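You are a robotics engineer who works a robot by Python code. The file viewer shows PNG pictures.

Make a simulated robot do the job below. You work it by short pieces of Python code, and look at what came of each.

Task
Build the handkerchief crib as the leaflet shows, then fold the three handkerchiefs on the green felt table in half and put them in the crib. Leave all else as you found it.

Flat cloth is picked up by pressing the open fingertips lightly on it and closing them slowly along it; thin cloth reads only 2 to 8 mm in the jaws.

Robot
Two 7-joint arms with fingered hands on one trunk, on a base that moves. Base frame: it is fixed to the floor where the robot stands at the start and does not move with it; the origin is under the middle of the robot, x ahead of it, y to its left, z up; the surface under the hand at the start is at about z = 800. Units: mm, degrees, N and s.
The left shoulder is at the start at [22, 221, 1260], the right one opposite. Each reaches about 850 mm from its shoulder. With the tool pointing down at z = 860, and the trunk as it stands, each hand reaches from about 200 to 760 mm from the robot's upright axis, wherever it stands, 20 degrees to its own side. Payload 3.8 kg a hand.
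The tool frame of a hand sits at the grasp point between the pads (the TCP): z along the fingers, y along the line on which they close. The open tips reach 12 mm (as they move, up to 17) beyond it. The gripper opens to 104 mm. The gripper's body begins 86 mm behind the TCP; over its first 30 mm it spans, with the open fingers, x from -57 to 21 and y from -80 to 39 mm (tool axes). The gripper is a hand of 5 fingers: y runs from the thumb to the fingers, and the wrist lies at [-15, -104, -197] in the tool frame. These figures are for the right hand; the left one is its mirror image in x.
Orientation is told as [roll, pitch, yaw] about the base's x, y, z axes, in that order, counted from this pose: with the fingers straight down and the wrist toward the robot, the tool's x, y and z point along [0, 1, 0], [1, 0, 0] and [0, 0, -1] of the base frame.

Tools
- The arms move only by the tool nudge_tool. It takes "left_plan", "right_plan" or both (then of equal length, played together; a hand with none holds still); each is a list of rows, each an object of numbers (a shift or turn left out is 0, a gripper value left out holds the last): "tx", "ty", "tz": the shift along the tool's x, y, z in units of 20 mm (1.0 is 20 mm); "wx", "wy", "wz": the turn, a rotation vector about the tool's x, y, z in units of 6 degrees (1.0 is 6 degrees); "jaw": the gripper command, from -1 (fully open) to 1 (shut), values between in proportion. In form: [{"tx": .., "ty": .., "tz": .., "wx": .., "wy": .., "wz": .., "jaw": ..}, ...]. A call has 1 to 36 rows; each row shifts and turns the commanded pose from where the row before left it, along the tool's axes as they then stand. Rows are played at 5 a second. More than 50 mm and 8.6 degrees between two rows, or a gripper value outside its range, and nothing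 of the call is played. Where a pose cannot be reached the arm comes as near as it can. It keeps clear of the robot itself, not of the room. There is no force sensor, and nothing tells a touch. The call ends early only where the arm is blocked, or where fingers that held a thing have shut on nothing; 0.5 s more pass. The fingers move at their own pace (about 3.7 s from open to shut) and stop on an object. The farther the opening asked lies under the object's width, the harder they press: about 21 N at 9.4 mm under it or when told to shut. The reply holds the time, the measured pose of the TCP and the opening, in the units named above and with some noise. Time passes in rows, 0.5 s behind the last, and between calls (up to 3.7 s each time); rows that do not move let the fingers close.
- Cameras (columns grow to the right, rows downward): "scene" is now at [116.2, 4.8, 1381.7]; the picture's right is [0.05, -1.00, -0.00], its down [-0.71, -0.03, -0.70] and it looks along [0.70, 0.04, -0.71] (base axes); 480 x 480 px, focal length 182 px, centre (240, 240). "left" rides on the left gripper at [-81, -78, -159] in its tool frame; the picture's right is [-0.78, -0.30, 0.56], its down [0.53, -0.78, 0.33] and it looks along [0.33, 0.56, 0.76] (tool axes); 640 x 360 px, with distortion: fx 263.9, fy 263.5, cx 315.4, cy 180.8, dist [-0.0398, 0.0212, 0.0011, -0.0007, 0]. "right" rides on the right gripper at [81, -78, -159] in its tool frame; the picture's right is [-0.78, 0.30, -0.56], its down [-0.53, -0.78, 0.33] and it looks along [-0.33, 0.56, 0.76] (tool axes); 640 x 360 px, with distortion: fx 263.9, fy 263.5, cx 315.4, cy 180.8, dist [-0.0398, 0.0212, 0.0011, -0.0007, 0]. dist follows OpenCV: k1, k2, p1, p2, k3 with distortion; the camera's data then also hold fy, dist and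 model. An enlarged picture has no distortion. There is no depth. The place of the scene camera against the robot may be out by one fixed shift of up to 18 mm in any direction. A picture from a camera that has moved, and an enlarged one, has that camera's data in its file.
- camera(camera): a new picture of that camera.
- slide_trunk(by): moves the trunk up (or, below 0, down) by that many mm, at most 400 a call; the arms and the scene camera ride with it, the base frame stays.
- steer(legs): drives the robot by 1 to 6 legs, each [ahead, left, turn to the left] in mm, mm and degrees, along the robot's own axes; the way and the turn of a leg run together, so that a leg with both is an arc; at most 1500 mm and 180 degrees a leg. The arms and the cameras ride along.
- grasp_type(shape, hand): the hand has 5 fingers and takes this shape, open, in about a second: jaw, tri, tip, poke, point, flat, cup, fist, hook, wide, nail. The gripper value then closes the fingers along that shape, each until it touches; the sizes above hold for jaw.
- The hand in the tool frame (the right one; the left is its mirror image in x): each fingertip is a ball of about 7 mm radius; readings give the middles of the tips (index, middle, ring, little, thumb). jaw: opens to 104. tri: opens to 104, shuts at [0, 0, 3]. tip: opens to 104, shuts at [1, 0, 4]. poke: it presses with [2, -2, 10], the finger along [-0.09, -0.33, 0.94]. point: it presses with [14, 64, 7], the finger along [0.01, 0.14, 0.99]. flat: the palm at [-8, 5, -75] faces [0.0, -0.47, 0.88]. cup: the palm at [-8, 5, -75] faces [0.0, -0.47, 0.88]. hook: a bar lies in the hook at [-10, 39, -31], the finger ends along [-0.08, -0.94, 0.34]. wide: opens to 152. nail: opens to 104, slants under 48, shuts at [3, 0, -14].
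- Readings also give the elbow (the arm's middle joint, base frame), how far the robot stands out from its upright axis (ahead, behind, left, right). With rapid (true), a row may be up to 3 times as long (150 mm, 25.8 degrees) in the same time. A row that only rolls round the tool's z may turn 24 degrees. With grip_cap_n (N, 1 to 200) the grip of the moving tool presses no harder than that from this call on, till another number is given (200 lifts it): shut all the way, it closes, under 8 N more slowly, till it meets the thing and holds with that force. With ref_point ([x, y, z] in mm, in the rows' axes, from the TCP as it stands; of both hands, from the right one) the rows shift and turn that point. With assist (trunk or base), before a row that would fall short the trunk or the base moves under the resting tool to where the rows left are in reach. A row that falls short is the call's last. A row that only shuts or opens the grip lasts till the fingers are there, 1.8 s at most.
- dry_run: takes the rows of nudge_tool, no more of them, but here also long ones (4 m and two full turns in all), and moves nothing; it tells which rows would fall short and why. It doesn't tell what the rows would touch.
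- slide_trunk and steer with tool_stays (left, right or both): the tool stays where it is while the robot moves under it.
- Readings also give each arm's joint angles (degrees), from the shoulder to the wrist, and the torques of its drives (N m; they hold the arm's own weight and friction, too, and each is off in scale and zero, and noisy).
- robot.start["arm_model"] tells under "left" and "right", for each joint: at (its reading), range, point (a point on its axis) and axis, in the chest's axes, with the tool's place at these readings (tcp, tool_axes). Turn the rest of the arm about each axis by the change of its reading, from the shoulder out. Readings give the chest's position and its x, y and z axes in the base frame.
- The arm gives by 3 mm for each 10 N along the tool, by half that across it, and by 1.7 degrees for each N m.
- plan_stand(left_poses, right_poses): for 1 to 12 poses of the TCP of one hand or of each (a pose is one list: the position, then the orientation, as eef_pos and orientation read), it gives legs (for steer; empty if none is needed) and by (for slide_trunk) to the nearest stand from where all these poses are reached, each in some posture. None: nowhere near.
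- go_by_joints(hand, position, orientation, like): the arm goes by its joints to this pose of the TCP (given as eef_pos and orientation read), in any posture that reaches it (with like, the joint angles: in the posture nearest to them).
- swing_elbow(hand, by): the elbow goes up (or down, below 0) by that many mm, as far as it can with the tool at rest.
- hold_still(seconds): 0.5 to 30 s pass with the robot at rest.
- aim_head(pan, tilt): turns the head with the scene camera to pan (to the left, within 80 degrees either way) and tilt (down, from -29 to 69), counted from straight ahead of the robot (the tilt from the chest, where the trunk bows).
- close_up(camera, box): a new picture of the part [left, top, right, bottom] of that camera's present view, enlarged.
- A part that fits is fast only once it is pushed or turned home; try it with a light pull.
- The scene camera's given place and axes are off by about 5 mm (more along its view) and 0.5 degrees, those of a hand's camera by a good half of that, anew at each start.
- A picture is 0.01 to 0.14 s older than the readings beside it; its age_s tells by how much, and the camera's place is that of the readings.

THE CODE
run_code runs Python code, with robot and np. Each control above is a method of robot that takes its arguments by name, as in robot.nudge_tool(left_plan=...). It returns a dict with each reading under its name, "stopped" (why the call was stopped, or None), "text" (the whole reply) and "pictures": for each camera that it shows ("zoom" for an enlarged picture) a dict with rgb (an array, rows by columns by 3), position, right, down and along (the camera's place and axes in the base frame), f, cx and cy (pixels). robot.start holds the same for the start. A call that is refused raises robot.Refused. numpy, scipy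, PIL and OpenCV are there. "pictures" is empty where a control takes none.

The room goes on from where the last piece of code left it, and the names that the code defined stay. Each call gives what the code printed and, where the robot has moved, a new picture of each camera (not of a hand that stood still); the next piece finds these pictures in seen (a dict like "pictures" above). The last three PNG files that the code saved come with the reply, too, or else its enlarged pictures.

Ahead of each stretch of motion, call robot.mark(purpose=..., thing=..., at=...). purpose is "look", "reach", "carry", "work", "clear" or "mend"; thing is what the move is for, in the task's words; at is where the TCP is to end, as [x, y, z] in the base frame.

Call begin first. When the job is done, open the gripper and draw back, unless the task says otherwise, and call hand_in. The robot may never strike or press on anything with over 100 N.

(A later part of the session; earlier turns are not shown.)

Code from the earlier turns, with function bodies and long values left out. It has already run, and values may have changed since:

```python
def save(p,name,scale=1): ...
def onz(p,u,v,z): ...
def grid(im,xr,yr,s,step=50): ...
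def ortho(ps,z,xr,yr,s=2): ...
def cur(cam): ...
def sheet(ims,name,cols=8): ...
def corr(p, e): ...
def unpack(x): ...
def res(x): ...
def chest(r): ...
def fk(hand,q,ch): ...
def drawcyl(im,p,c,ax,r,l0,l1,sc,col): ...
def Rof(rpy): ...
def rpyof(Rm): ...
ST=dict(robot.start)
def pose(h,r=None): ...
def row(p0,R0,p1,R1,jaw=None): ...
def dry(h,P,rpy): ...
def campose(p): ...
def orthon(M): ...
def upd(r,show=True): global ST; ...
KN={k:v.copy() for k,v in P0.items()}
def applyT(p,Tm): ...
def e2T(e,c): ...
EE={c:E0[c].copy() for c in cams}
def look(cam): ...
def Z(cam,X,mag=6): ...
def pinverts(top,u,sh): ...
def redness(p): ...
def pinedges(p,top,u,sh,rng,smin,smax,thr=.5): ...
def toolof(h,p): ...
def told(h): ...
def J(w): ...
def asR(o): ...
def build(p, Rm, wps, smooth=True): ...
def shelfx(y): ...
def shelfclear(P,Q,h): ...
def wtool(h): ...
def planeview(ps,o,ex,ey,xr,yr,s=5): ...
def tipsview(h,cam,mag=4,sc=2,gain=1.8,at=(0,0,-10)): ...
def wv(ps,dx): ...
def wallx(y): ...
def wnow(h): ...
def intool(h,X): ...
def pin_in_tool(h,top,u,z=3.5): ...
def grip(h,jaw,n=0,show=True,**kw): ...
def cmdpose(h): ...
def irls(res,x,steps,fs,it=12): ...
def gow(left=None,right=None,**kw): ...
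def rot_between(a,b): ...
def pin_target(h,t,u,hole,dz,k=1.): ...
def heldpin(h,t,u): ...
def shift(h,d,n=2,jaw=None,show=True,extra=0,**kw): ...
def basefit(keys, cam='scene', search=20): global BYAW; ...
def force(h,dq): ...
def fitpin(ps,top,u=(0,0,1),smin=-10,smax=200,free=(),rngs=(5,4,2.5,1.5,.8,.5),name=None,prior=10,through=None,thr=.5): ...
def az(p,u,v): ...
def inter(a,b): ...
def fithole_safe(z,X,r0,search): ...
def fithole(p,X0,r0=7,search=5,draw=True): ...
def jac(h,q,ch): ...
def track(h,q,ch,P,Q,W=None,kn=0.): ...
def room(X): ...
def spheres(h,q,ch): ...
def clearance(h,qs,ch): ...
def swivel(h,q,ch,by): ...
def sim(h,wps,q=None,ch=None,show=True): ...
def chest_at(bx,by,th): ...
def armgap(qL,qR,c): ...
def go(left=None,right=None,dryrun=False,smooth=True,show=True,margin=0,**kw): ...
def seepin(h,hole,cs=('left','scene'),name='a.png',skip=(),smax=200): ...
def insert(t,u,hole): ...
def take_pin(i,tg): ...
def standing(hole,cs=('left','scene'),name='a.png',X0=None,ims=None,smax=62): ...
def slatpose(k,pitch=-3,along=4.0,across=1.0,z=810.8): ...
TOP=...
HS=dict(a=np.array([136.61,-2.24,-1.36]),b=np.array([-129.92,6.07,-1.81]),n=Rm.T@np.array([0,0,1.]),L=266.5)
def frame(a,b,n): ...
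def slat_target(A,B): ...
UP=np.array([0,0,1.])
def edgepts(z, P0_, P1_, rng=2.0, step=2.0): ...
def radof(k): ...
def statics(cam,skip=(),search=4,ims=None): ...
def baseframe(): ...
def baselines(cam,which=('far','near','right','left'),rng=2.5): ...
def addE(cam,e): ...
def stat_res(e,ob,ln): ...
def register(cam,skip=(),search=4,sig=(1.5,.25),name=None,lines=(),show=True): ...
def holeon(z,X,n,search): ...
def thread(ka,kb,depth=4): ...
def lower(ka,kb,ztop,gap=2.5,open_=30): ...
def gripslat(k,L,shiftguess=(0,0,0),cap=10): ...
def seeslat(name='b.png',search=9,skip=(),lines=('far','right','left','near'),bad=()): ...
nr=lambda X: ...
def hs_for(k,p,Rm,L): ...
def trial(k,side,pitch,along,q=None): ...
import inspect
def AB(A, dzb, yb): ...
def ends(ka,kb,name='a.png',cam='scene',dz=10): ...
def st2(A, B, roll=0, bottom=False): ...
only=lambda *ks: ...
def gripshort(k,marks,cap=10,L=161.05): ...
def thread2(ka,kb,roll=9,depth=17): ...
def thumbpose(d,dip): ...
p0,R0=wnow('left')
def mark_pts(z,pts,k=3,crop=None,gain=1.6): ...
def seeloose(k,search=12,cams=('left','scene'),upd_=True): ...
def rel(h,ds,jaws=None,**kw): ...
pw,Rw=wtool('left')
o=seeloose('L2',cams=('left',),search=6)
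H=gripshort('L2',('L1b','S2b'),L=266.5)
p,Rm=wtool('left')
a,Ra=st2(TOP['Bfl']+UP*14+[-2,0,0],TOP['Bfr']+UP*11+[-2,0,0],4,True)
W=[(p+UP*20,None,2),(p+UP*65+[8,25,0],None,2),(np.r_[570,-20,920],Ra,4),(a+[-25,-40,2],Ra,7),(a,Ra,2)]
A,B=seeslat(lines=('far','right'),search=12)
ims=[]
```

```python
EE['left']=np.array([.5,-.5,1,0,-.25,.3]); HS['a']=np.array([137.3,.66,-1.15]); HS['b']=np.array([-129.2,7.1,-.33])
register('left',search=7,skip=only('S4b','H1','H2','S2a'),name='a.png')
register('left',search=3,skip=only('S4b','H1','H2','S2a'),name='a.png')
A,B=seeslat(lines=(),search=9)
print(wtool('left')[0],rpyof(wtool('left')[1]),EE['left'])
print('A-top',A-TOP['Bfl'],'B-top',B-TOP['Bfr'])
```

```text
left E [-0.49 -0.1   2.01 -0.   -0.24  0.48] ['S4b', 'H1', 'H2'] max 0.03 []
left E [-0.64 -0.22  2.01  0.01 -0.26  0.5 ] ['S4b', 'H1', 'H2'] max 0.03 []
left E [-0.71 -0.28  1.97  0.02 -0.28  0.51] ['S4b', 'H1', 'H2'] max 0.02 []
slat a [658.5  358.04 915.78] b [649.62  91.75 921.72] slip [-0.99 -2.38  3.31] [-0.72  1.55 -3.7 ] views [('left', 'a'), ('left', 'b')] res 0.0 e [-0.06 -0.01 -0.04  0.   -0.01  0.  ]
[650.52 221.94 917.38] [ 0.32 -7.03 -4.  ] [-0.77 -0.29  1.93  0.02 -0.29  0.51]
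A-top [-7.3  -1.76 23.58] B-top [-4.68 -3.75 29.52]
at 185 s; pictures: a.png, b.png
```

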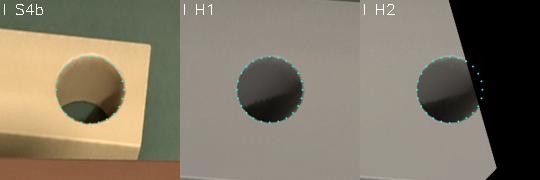

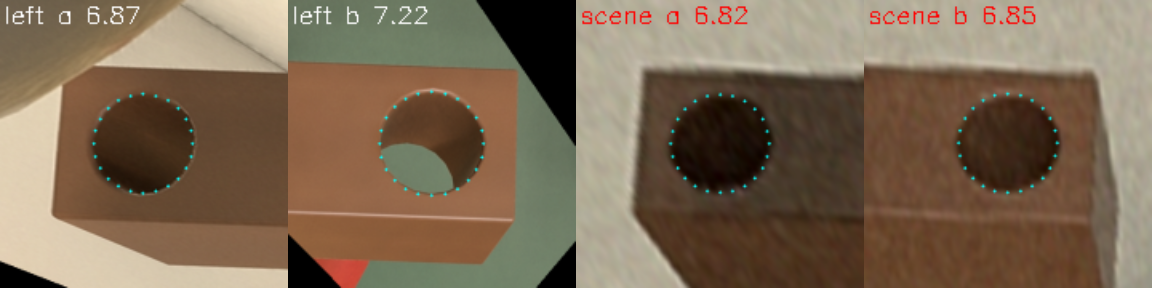

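```python
print(HS['n']); HS['n']=np.array([0,0.005,-1.]); HS['n']/=np.linalg.norm(HS['n'])
sk=only('S4b','H1','H2','S2a')
def seeslat2(marks,**kw):
    # as seeslat, but the hand camera uses only the named landmarks
    global statics
    st0=statics
    def st1(cam,skip=(),search=4,ims=None): return st0(cam,only(*marks) if cam=='left' else skip,search,ims)
    statics=st1
    try: return seeslat(lines=kw.pop('lines',()),**kw)
    finally: statics=st0
A,B=seeslat2(('S4b','H1','H2','S2a'))
print('A-top',A-TOP['Bfl'],'B-top',B-TOP['Bfr'])
```

```text
[-0.    0.05 -1.  ]
left E [-0.83 -0.28  1.88  0.02 -0.3   0.51] ['S4b', 'H1', 'H2'] max 0.02 []
slat a [659.23 358.12 915.39] b [649.41  91.89 921.86] slip [0.13 0.72 0.42] [ 0.12 -0.15 -0.21] views [('left', 'b'), ('scene', 'a')] res 0.0 e [-0.03  0.01 -0.04 -0.   -0.01 -0.  ]
A-top [-6.57 -1.68 23.19] B-top [-4.89 -3.61 29.66]
at 185 s; pictures: b.png
```

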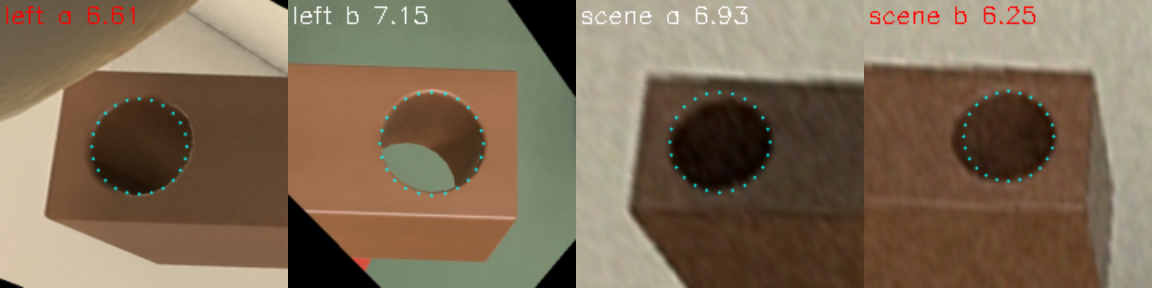

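```python
HS['n']=np.array([0,0.105,-1.]); HS['n']/=np.linalg.norm(HS['n'])
A,B=seeslat2(('S4b','H1','H2','S2a'))
print('A-top',A-TOP['Bfl'],'B-top',B-TOP['Bfr'])
```

```text
left E [-0.91 -0.29  1.81  0.02 -0.32  0.51] ['S4b', 'H1', 'H2'] max 0.02 []
slat a [659.46 358.46 915.04] b [649.55  92.29 922.33] slip [ 0.12 -0.62 -0.23] [ 0.19 -0.27 -0.64] views [('left', 'a'), ('left', 'b'), ('scene', 'a'), ('scene', 'b')] res 0.07 e [ 0.86  0.56 -0.   -0.08  0.11 -0.09]
A-top [-6.34 -1.34 22.84] B-top [-4.75 -3.21 30.13]
at 185 s; pictures: b.png
```

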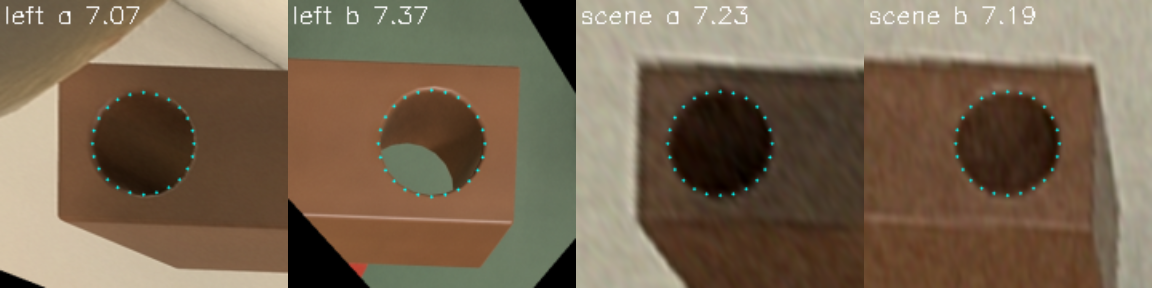

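```python
TOP['Bfl']=np.array([665.5,359.7,892.2]); TOP['Bfr']=np.array([654.3,95.6,892.2])
P1=st2(TOP['Bfl']+UP*3.5,TOP['Bfr']+UP*3.5,1,True)
robot.mark(purpose='work',thing='long slat onto the far pins',at=list(P1[0]-UP*48))
r=gow(left=[P1+(2,)],smooth=False)
A,B=seeslat2(('S4b','H1','H2','S2a'))
print('A-top',A-TOP['Bfl'],'B-top',B-TOP['Bfr'])
ends('Bfl','Bfr')
```

```text
left rows 2 {'shelf': (41, 'flange', 0)}
t 186.1 stopped None
left [656.7, 223.4, 903.5] [2.1, -7.0, -4.8] w 16.8 q [44.2, 65.9, -21.4, 98.6, 46.5, -69.3, 32.7] elb [258.8, 409.9, 1006.1]
right [304.9, -204.2, 885.2] [-0.2, -0.2, 5.1] w 23.4 q [45.2, 42.0, -39.6, 140.1, 39.6, -94.3, 39.6] elb [9.0, -441.0, 921.9]
left E [-0.09  0.44  2.12 -0.04 -0.24  0.41] ['S4b', 'H1'] max 0.0 []
slat a [665.16 360.89 907.81] b [655.14  94.58 906.71] slip [-0.04 -0.09  0.13] [-0.08  0.17  0.17] views [('left', 'a'), ('left', 'b'), ('scene', 'a'), ('scene', 'b')] res 0.06 e [ 0.2   0.17 -0.11 -0.04  0.02 -0.02]
A-top [-0.34  1.19 15.61] B-top [ 0.84 -1.02 14.51]
at 186 s; pictures: scene, left, b.png, a.png
```

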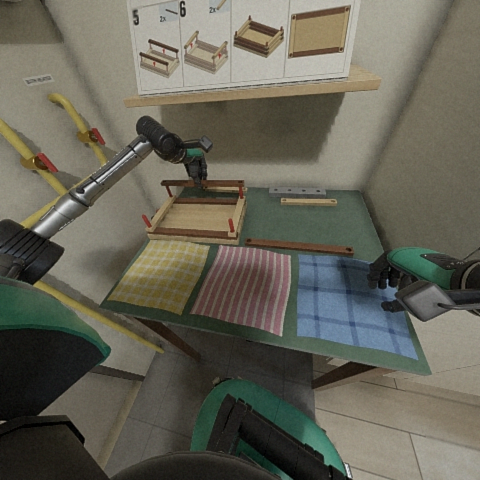

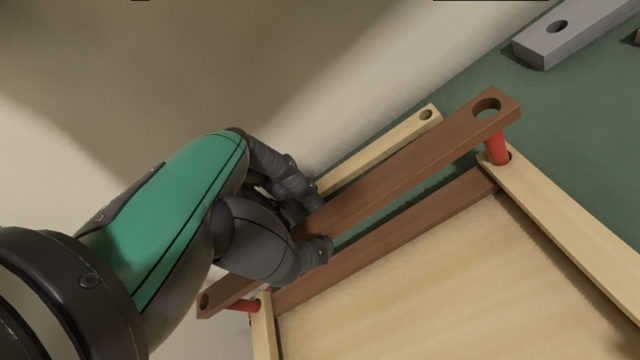

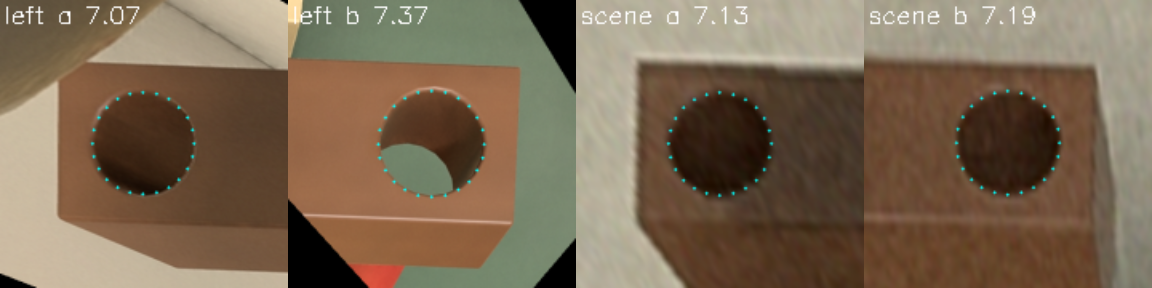

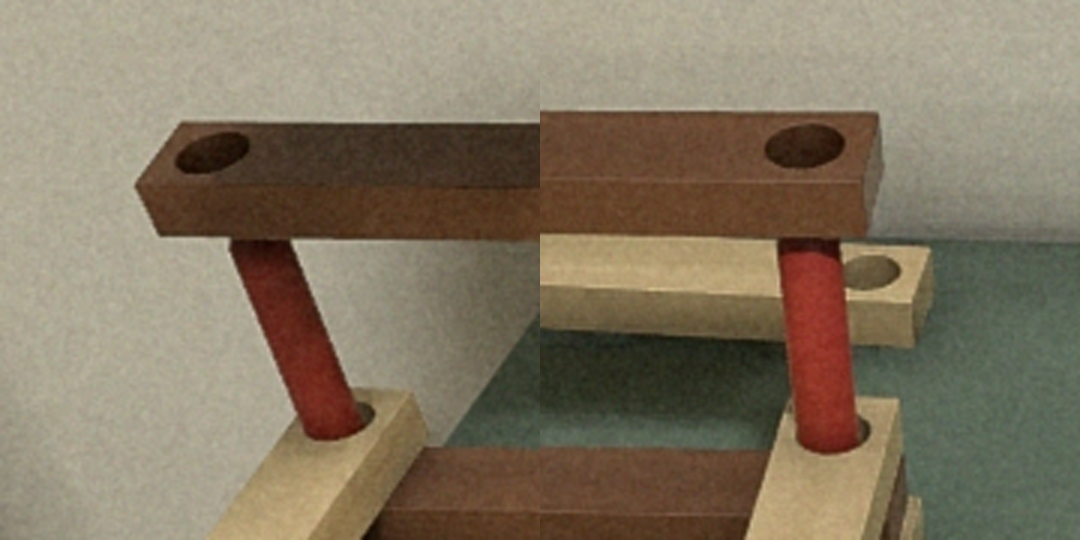

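```python
def thread3(ka,kb,roll=0,depth=17):
    P2=st2(TOP[ka]-UP*5,TOP[kb]-UP*5,roll,True); P3=st2(TOP[ka]-UP*depth,TOP[kb]-UP*depth,roll*.4,True)
    r=gow(left=[P2+(2,),P3+(2,)],smooth=False,margin=8,show=False)
    print('yield',told('left')[0]-cmdpose('left')[0],ST['left_gripper_width'])
    look('scene'); l=look('left'); ends(ka,kb)
thread3('Bfl','Bfr')
```

```text
yield [-0.14  0.43 -0.36] 16.8
at 187 s; pictures: scene, left, a.png
```

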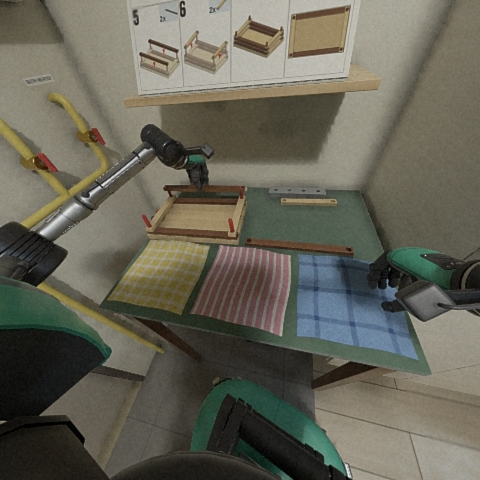

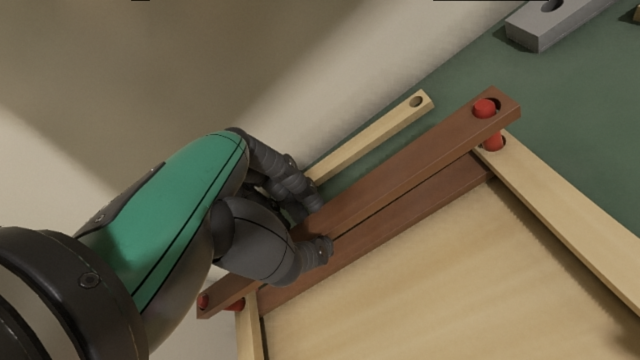

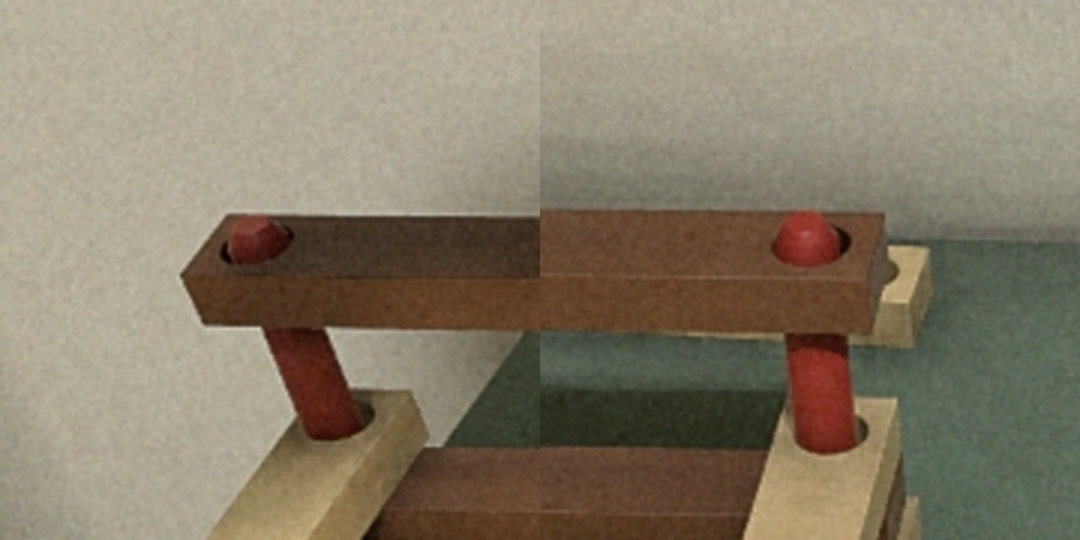

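```python
lower('Bfl','Bfr',858.2,gap=1.0,open_=31)
register('scene')
o=seeloose('L1',cams=('scene',),search=4)
```

```text
yield [ 0.01 -0.21  0.23] 16.8
27.7
drop S4a 3.39
scene E [10.6   2.94 -3.32  0.12 -0.37 -0.35] ['L1a', 'L1b', 'S2a', 'S2b', 'S4b', 'H1', 'H2', 'H3', 'H4'] max 0.07 []
scene L1a [487.9   55.89 814.  ] [-0.04  0.03  0.  ] 7.16
scene L1b [ 468.17 -209.96  814.  ] [ 0.03 -0.01  0.  ] 7.15
at 190 s; pictures: scene, left, a.png, b.png
```

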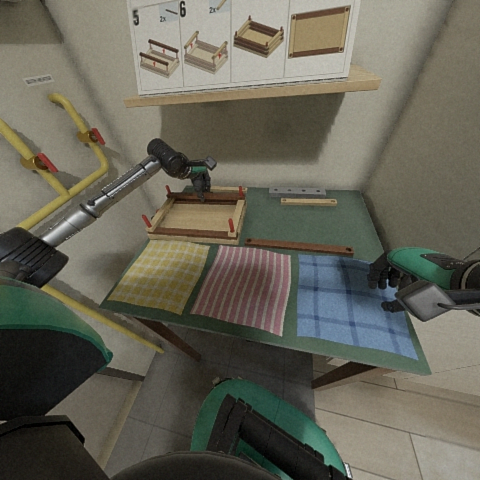

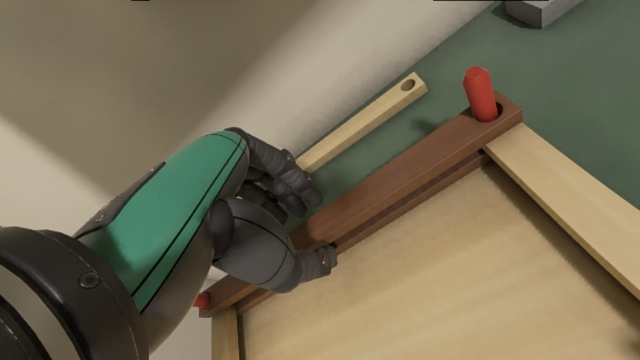

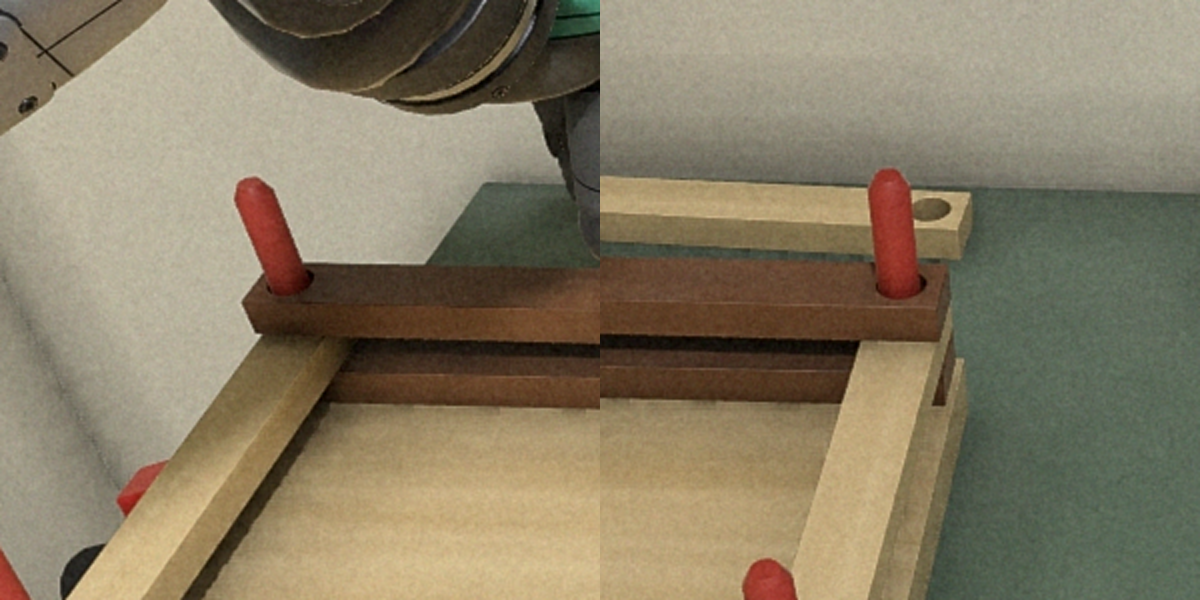

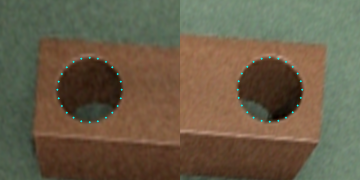

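```python
z=Z('scene',[455,-72,802.5]); 
im=ortho([z],802.6,(410,510),(-130,-10),6)
print(type(im), getattr(im,'shape',None))
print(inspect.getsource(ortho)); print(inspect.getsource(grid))
```

```text
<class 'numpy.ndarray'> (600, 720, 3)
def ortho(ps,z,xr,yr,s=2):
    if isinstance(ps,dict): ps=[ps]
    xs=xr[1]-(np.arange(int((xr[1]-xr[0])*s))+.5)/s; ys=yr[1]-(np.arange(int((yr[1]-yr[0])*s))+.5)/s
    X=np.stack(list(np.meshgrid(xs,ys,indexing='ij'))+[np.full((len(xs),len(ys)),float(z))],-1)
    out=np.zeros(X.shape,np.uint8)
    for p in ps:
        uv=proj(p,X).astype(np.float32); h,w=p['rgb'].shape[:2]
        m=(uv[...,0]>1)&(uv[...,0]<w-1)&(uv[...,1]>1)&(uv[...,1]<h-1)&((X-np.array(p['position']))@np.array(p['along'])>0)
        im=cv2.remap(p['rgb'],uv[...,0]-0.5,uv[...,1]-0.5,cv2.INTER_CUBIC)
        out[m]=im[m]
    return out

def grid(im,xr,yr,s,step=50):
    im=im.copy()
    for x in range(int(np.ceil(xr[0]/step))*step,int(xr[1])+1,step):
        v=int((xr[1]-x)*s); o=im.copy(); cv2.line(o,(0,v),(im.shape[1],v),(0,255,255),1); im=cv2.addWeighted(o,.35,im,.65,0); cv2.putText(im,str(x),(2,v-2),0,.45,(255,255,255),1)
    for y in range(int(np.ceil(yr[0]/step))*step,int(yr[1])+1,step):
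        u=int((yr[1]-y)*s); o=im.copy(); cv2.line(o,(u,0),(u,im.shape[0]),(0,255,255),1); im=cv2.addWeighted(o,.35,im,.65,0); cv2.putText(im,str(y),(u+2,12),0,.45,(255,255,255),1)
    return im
at 190 s; pictures: 2502_zoom.png
```

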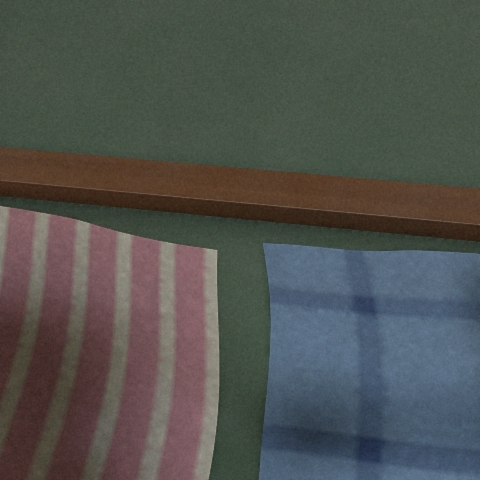

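```python
print(onz(z,np.array([217.5,249.5]),802.8),onz(z,np.array([263,242]),802.8))
p,Rm=slatpose('L1',-3,-5,0.5,812.6); print(p,p+Rm@[0,-21,3])
robot.mark(purpose='reach',thing='long slat',at=list(p))
p0,R0=wnow('left')
W=[(p0+UP*26,None,2),(np.r_[590,170,905],Rm,3),(np.r_[545,40,895],Rm,5),(p+[8,15,45],Rm,4),(p+UP*22,Rm,2)]
r=gow(left=W)
EE['left']=np.array([2.0,1.6,.3,.24,-.16,.48])
register('left',search=5,skip=only('L1b','L1a','S2b','H4'),name='b.png')
pw,Rw=wtool('left'); print(pw,rpyof(Rw),pw-p)
save(np.clip(Z('left',pw-UP*10,3)['rgb']*1.5,0,255).astype(np.uint8),'a.png',2)
register('scene',show=False); ims=[]
for k in('Bnl','Bnr'):
    t,u=standing(k,cs=('scene',),name=None,X0=TOP[k],ims=ims,smax=40); print(k,t,t-TOP[k])
sheet(ims,'c.png')
```

```text
Traceback (most recent call last):
  File "code121", line 1, in <module>
    print(onz(z,np.array([217.5,249.5]),802.8),onz(z,np.array([263,242]),802.8))
          ~~~^^^^^^^^^^^^^^^^^^^^^^^^^^^^^^^^^
TypeError: onz() missing 1 required positional argument: 'z'
at 190 s; pictures: none, as the robot has not moved
```

```python
print(onz(z,217.5,249.5,802.8),onz(z,263,242,802.8))
p,Rm=slatpose('L1',-3,-5,0.5,812.6); print(p,p+Rm@[0,-21,3])
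robot.mark(purpose='reach',thing='long slat',at=list(p))
p0,R0=wnow('left')
W=[(p0+UP*26,None,2),(np.r_[590,170,905],Rm,3),(np.r_[545,40,895],Rm,5),(p+[8,15,45],Rm,4),(p+UP*22,Rm,2)]
r=gow(left=W)
EE['left']=np.array([2.0,1.6,.3,.24,-.16,.48])
register('left',search=5,skip=only('L1b','L1a','S2b','H4'),name='b.png')
pw,Rw=wtool('left'); print(pw,rpyof(Rw),pw-p)
save(np.clip(Z('left',pw-UP*10,3)['rgb']*1.5,0,255).astype(np.uint8),'a.png',2)
register('scene',show=False); ims=[]
for k in('Bnl','Bnr'):
    t,u=standing(k,cs=('scene',),name=None,X0=TOP[k],ims=ims,smax=40); print(k,t,t-TOP[k])
sheet(ims,'c.png')
```

```text
[448.72 -61.45 802.8 ] [454.18 -81.94 802.8 ]
[477.76 -72.01 812.6 ] [457.01 -70.46 808.51]
left rows 17 {'table': (52, 'elbow', 16), 'shelf': (55, 'wrist', 2)}
t 193.7 stopped None
left [477.6, -72.7, 832.4] [-0.2, -2.9, -4.5] w 27.7 q [52.6, 31.3, -51.0, 116.0, 15.6, -99.9, 67.0] elb [303.0, 255.9, 914.9]
right [304.8, -204.3, 885.2] [-0.2, -0.2, 5.1] w 23.4 q [45.3, 42.0, -39.5, 140.1, 39.7, -94.4, 39.6] elb [9.0, -440.9, 921.0]
left E [ 2.22  1.18 -0.21  0.17 -0.18  0.4 ] ['L1a', 'L1b', 'S2b', 'H4'] max 0.1 []
[479.57 -70.25 832.53] [ 0.01 -3.05 -4.14] [ 1.81  1.76 19.93]
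pin top [505.01 366.48 892.2 ] bot [504.08 367.19 807.41] lean [ 0.63 -0.48] {} n [108] med 0.053
Bnl [505.01 366.48 892.2 ] [-0.19 -0.22  0.  ]
pin top [493.53 102.8  892.2 ] bot [493.6  101.31 807.41] lean [-0.04  1.01] {} n [58] med 0.052
Bnr [493.53 102.8  892.2 ] [0.03 1.4  0.  ]
at 194 s; pictures: scene, left, b.png, a.png, c.png
```

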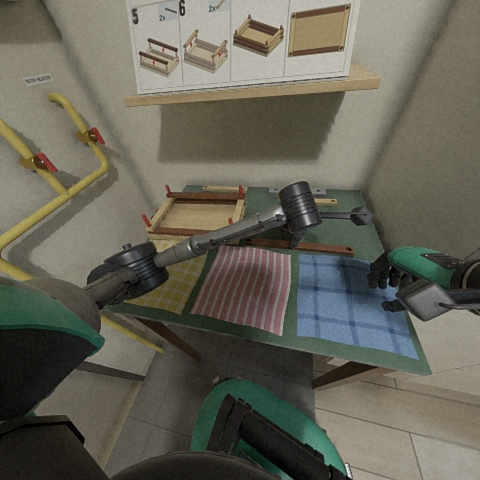

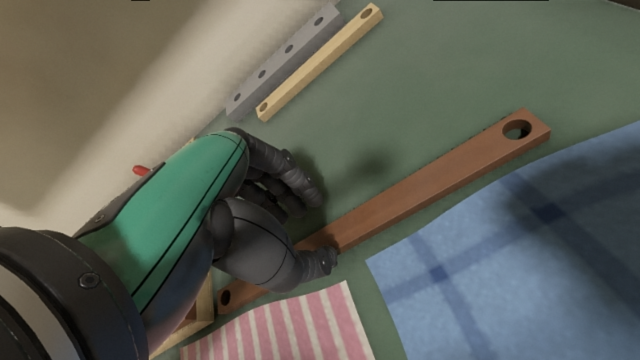

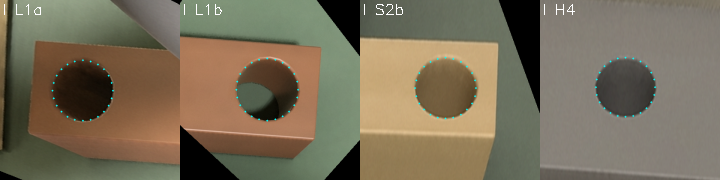

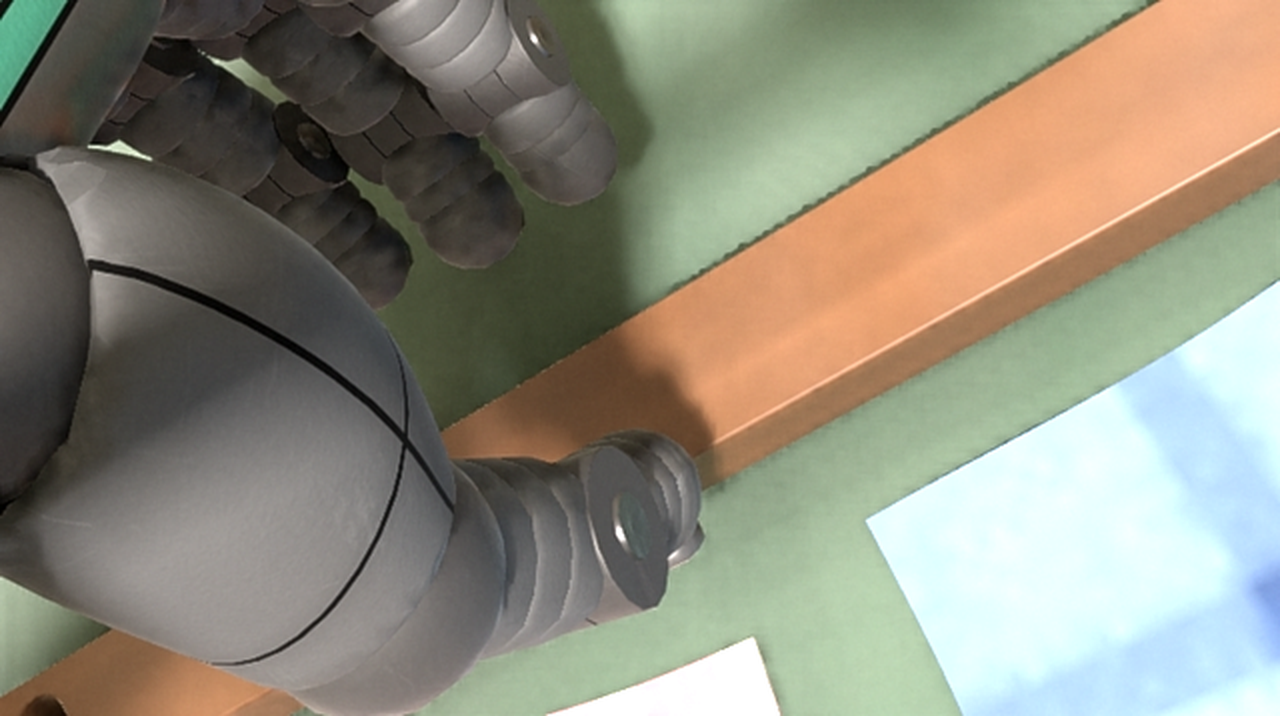

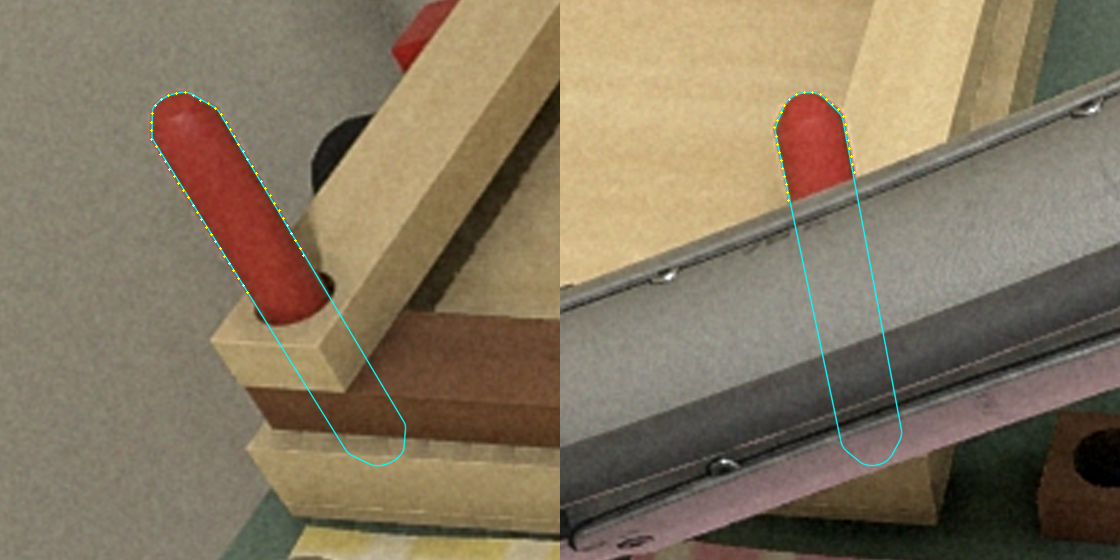

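```python
TOP['Bnl']=np.array([505.1,366.6,892.2]); TOP['Bnr']=np.array([493.5,102.8,892.2])
p,Rm=slatpose('L1',-3,-4.5,2.0,812.5)
r=gow(left=[(p,Rm,2)])
print('yield',told('left')[0]-cmdpose('left')[0])
H=gripshort('L1',('S2b','H4','S2a','H1'),L=266.5)
```

```text
left rows 3 {'table': (44, 'elbow', 2)}
t 194.7 stopped None
left [474.1, -74.2, 812.9] [-0.1, -2.8, -5.0] w 28.1 q [51.6, 32.1, -53.1, 115.4, 14.6, -97.3, 68.4] elb [298.9, 261.0, 912.0]
right [304.7, -204.3, 885.3] [-0.2, -0.2, 5.1] w 23.4 q [45.3, 42.0, -39.5, 140.1, 39.7, -94.4, 39.6] elb [9.0, -440.9, 921.0]
yield [ 0.13  0.44 -0.29]
16.4 [[-4.4, 15.9, 4.0], [10.8, 15.6, 4.6], [29.0, 15.5, 0.4], [42.3, 12.8, -12.3], [-0.2, -17.0, 3.3]]
yield [-0.18  0.24 -0.05]
scene E [10.49  2.82 -3.63  0.13 -0.4  -0.35] ['S2b', 'S4a', 'H1', 'H2', 'H3', 'H4'] max 0.03 []
left E [ 2.22  0.72 -0.12  0.27 -0.19  0.49] ['S2a', 'H1', 'H4'] max 0.02 []
[475.69 -72.24 813.09] [ 0.18 -3.   -4.7 ]
scene a [491.87  57.69 814.  ] [3.93 1.83 0.  ] 6.17 [130.82   5.52  -0.21]
scene b [ 471.18 -210.19  814.  ] [ 3.03 -0.23  0.  ] 7.11 [-137.86    6.84   -0.97]
left a [485.52  56.28 814.  ] [-2.43  0.42  0.  ] 7.03 [128.89  -0.7   -0.54]
left b [ 471.39 -210.57  814.  ] [ 3.25 -0.62  0.  ] 7.19 [-138.22    7.09   -0.96]
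at 196 s; pictures: scene, left, b.png, a.png
```

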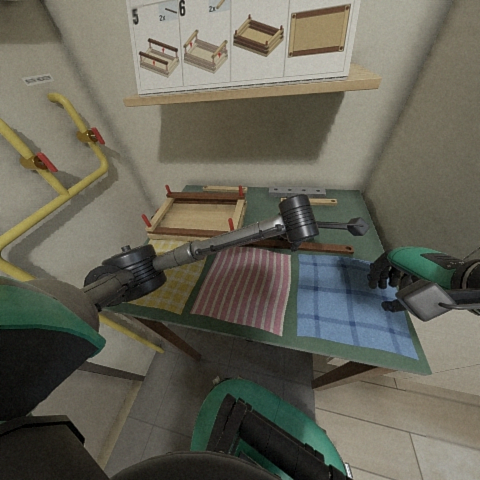

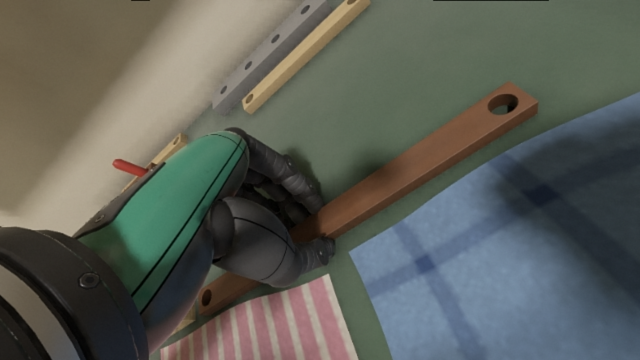

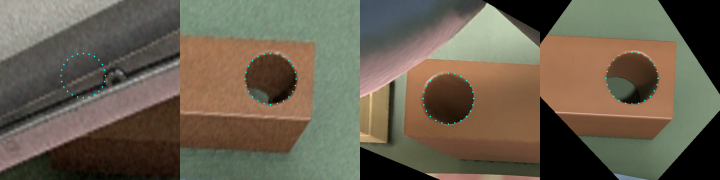

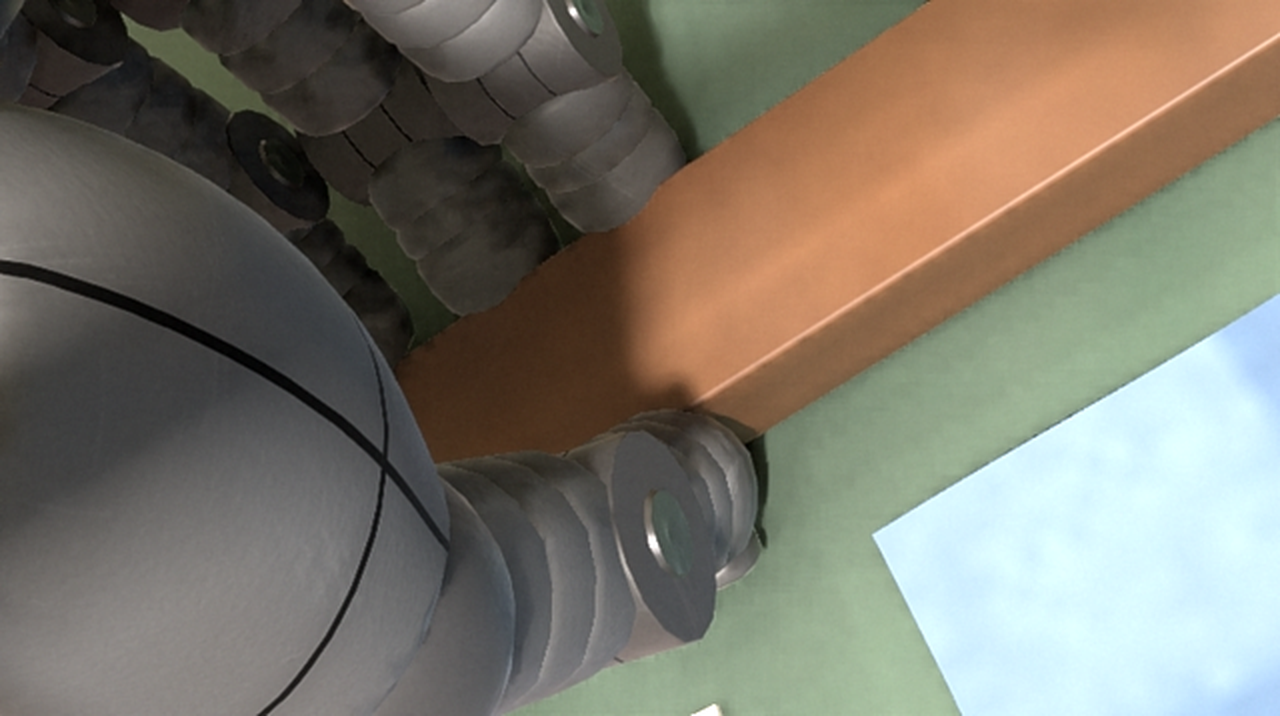

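```python
HS.update(a=intool('left',H['left','a']),b=intool('left',H['left','b']))
p,Rm=wtool('left')
a,Ra=st2(TOP['Bnl']+UP*13,TOP['Bnr']+UP*12,0,True)
robot.mark(purpose='carry',thing='long slat',at=list(a-UP*58))
W=[(p+UP*20,None,2),(p+UP*80+[0,2,0],None,2),(np.r_[482,-55,920],Ra,1),(a+[-2,-40,3],Ra,8),(a,Ra,2)]
r=gow(left=W,margin=8)
EE['left']=np.array([.5,.3,1,0,-.25,.4])
register('left',search=7,skip=only('S4b','S4a','H1','H2','S2a'),name='a.png')
A,B=seeslat2(('S4b','H1','H2','S2a'),search=12)
print(wtool('left')[0],rpyof(wtool('left')[1]),EE['left'])
print('A-top',A-TOP['Bnl'],'B-top',B-TOP['Bnr'])
```

```text
left rows 16 {'table': (49, 'elbow', 0)}
t 199.9 stopped None
left [494.2, 237.2, 915.4] [0.3, -2.5, -4.3] w 16.4 q [-7.3, 59.5, 33.2, 132.2, 50.1, -85.6, 35.0] elb [152.0, 446.1, 965.2]
right [304.8, -204.3, 885.2] [-0.2, -0.2, 5.1] w 23.4 q [45.0, 42.1, -39.7, 140.0, 39.5, -94.1, 39.5] elb [8.2, -441.1, 921.9]
left E [ 0.53 -1.23  0.76 -0.1  -0.22  0.  ] ['S4a', 'S4b'] max 0.0 []
left E [ 0.53 -1.23  0.76 -0.1  -0.22  0.  ] ['S4b'] max 0.0 []
slat a [502.51 364.06 916.67] b [493.17  97.74 919.95] slip [-0.26 -1.74  1.13] [ 0.59  1.2  -2.32] views [('left', 'a'), ('left', 'b'), ('scene', 'a'), ('scene', 'b')] res 0.01 e [ 0.53 -0.2   0.8   0.03  0.12  0.01]
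[495.32 235.61 916.85] [ 0.23 -2.6  -4.28] [ 1.06 -1.44  1.56 -0.08 -0.1   0.02]
A-top [-2.59 -2.54 24.47] B-top [-0.33 -5.06 27.75]
at 200 s; pictures: scene, left, a.png, b.png
```

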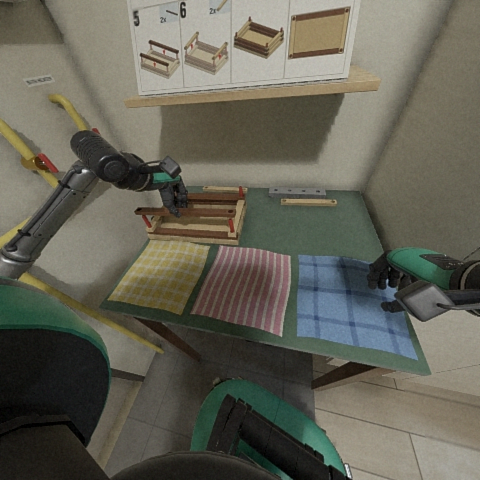

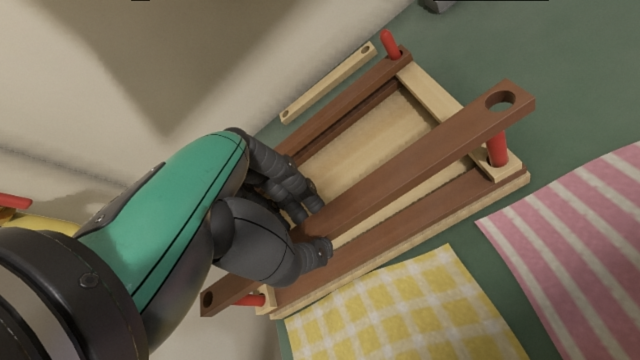

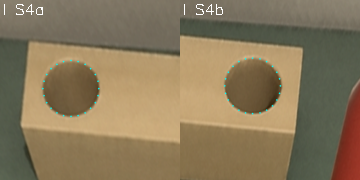

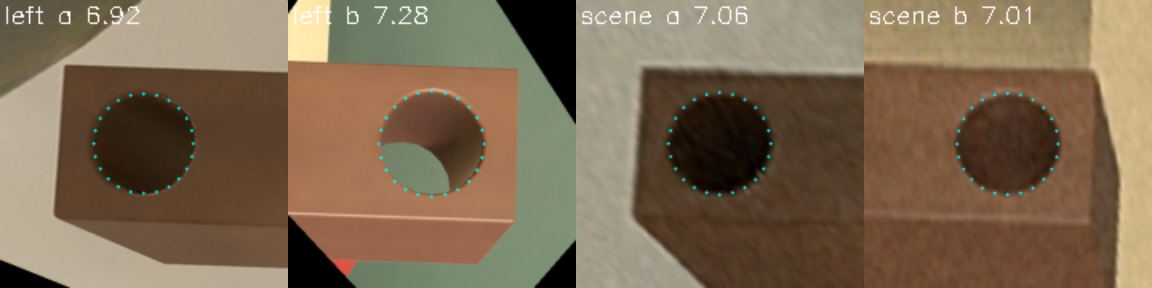

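```python
HS['n']=np.array([0,0.085,-1.]); HS['n']/=np.linalg.norm(HS['n'])
A,B=seeslat2(('S4b','S4a'),lines=('near',))
print('A-top',A-TOP['Bnl'],'B-top',B-TOP['Bnr'])
P1=st2(TOP['Bnl']+UP*3.5,TOP['Bnr']+UP*3.5,0,True)
robot.mark(purpose='work',thing='long slat onto the near pins',at=list(P1[0]-UP*48))
r=gow(left=[P1+(2,)],smooth=False)
A,B=seeslat2(('S4b','S4a'),lines=('near',))
print('A-top',A-TOP['Bnl'],'B-top',B-TOP['Bnr'])
ends('Bnl','Bnr')
```

```text
left E [-0.29 -1.36  0.1  -0.12 -0.35  0.03] ['S4a', 'S4b'] max 0.05 [('near', -0.02), ('near', -0.04), ('near', -0.01), ('near', -0.05)]
slat a [501.9  363.69 917.05] b [492.35  97.52 920.67] slip [0.08 0.19 0.03] [ 0.22 -0.3  -0.57] views [('left', 'a'), ('left', 'b'), ('scene', 'a'), ('scene', 'b')] res 0.16 e [ 0.72 -0.77  1.66  0.09  0.23  0.05]
A-top [-3.2  -2.91 24.85] B-top [-1.15 -5.28 28.47]
left rows 2 {}
t 200.8 stopped None
left [496.1, 240.9, 904.1] [1.3, -4.7, -4.9] w 16.4 q [-9.8, 56.8, 33.6, 133.1, 46.3, -82.8, 33.2] elb [139.9, 444.0, 955.0]
right [304.8, -204.2, 885.2] [-0.2, -0.2, 5.1] w 23.4 q [45.0, 42.1, -39.7, 140.0, 39.5, -94.1, 39.5] elb [8.2, -441.1, 921.9]
left E [-0.04 -1.88 -0.18 -0.06 -0.34  0.05] ['S4a', 'S4b'] max 0.04 [('near', -0.07), ('near', -0.01), ('near', -0.02)]
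slat a [505.24 367.   907.86] b [493.16 100.89 907.14] slip [0.07 0.06 0.04] [ 0.04 -0.15 -0.22] views [('left', 'a'), ('left', 'b'), ('scene', 'a'), ('scene', 'b')] res 0.18 e [ 0.66 -0.72  1.62  0.08  0.23  0.05]
A-top [ 0.14  0.4  15.66] B-top [-0.34 -1.91 14.94]
at 201 s; pictures: scene, left, b.png, a.png
```

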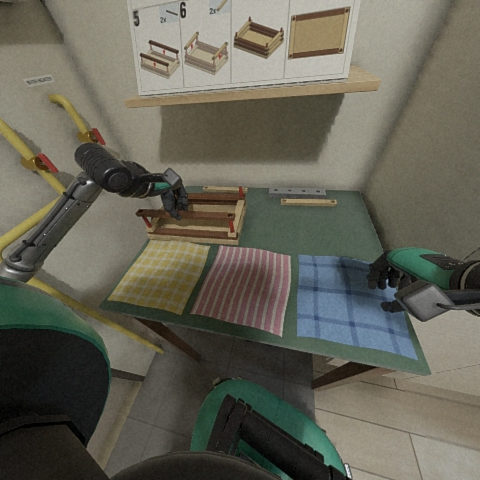

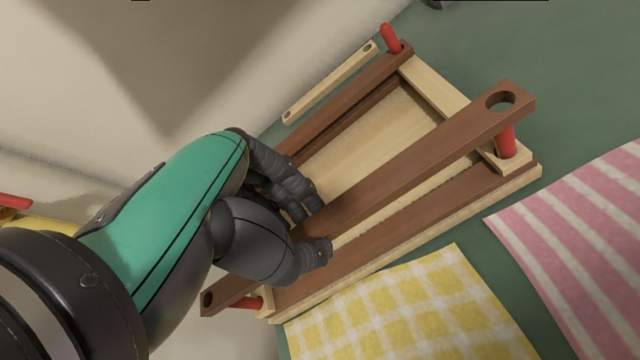

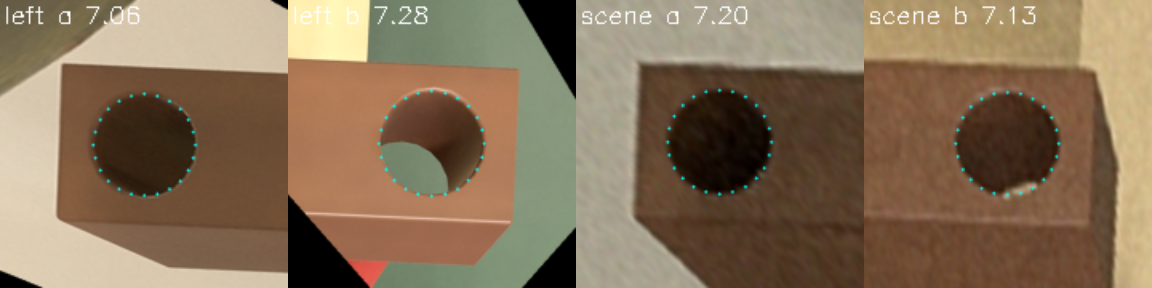

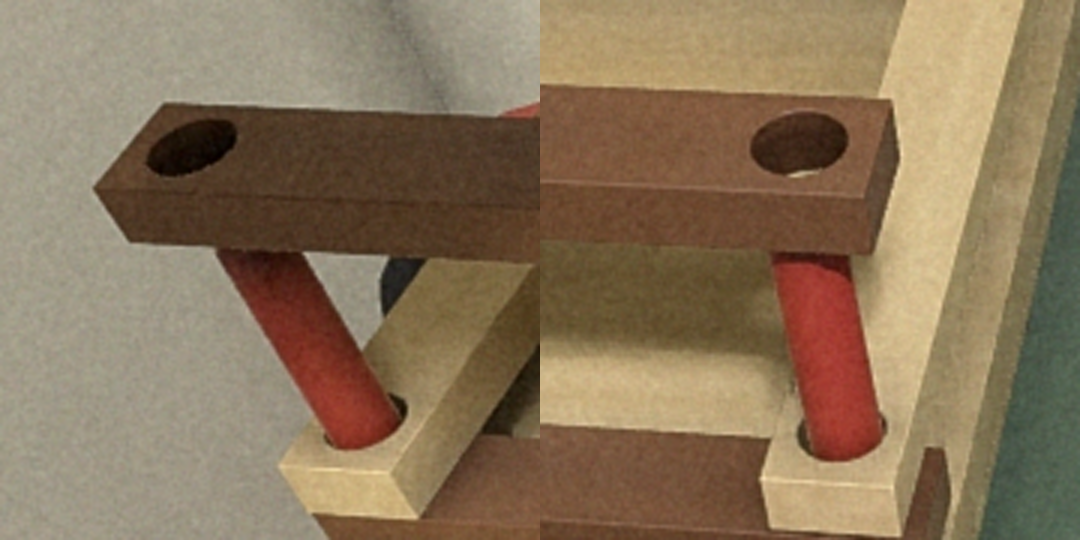

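```python
thread3('Bnl','Bnr')
```

```text
yield [-0.25  0.04 -0.97] 16.4
at 202 s; pictures: scene, left, a.png
```

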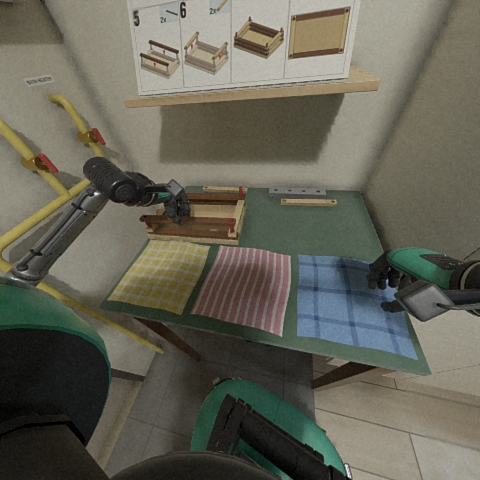

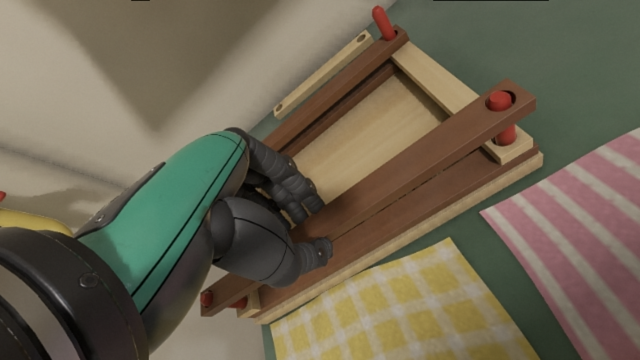

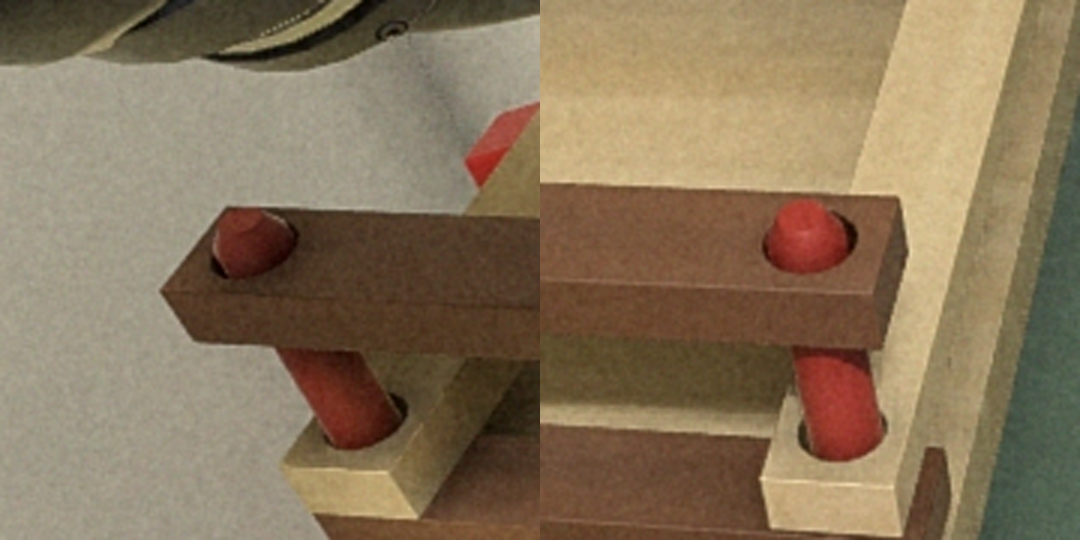

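```python
lower('Bnl','Bnr',858.2,gap=1.2,open_=31)
register('scene')
z=Z('scene',[770,180,810]); save(np.clip(z['rgb']*1.5,0,255).astype(np.uint8),'b.png',2)
zl=Z('left',[770,180,810],5); save(np.clip(zl['rgb']*1.3,0,255).astype(np.uint8),'c.png',2)
```

```text
yield [-0.22 -0.26 -0.74] 16.4
28.9
scene E [10.87  2.83 -2.97  0.13 -0.34 -0.35] ['S2a', 'S2b', 'S4a', 'S4b', 'H1', 'H2', 'H3', 'H4'] max 0.09 []
at 205 s; pictures: scene, left, a.png, b.png, c.png
```

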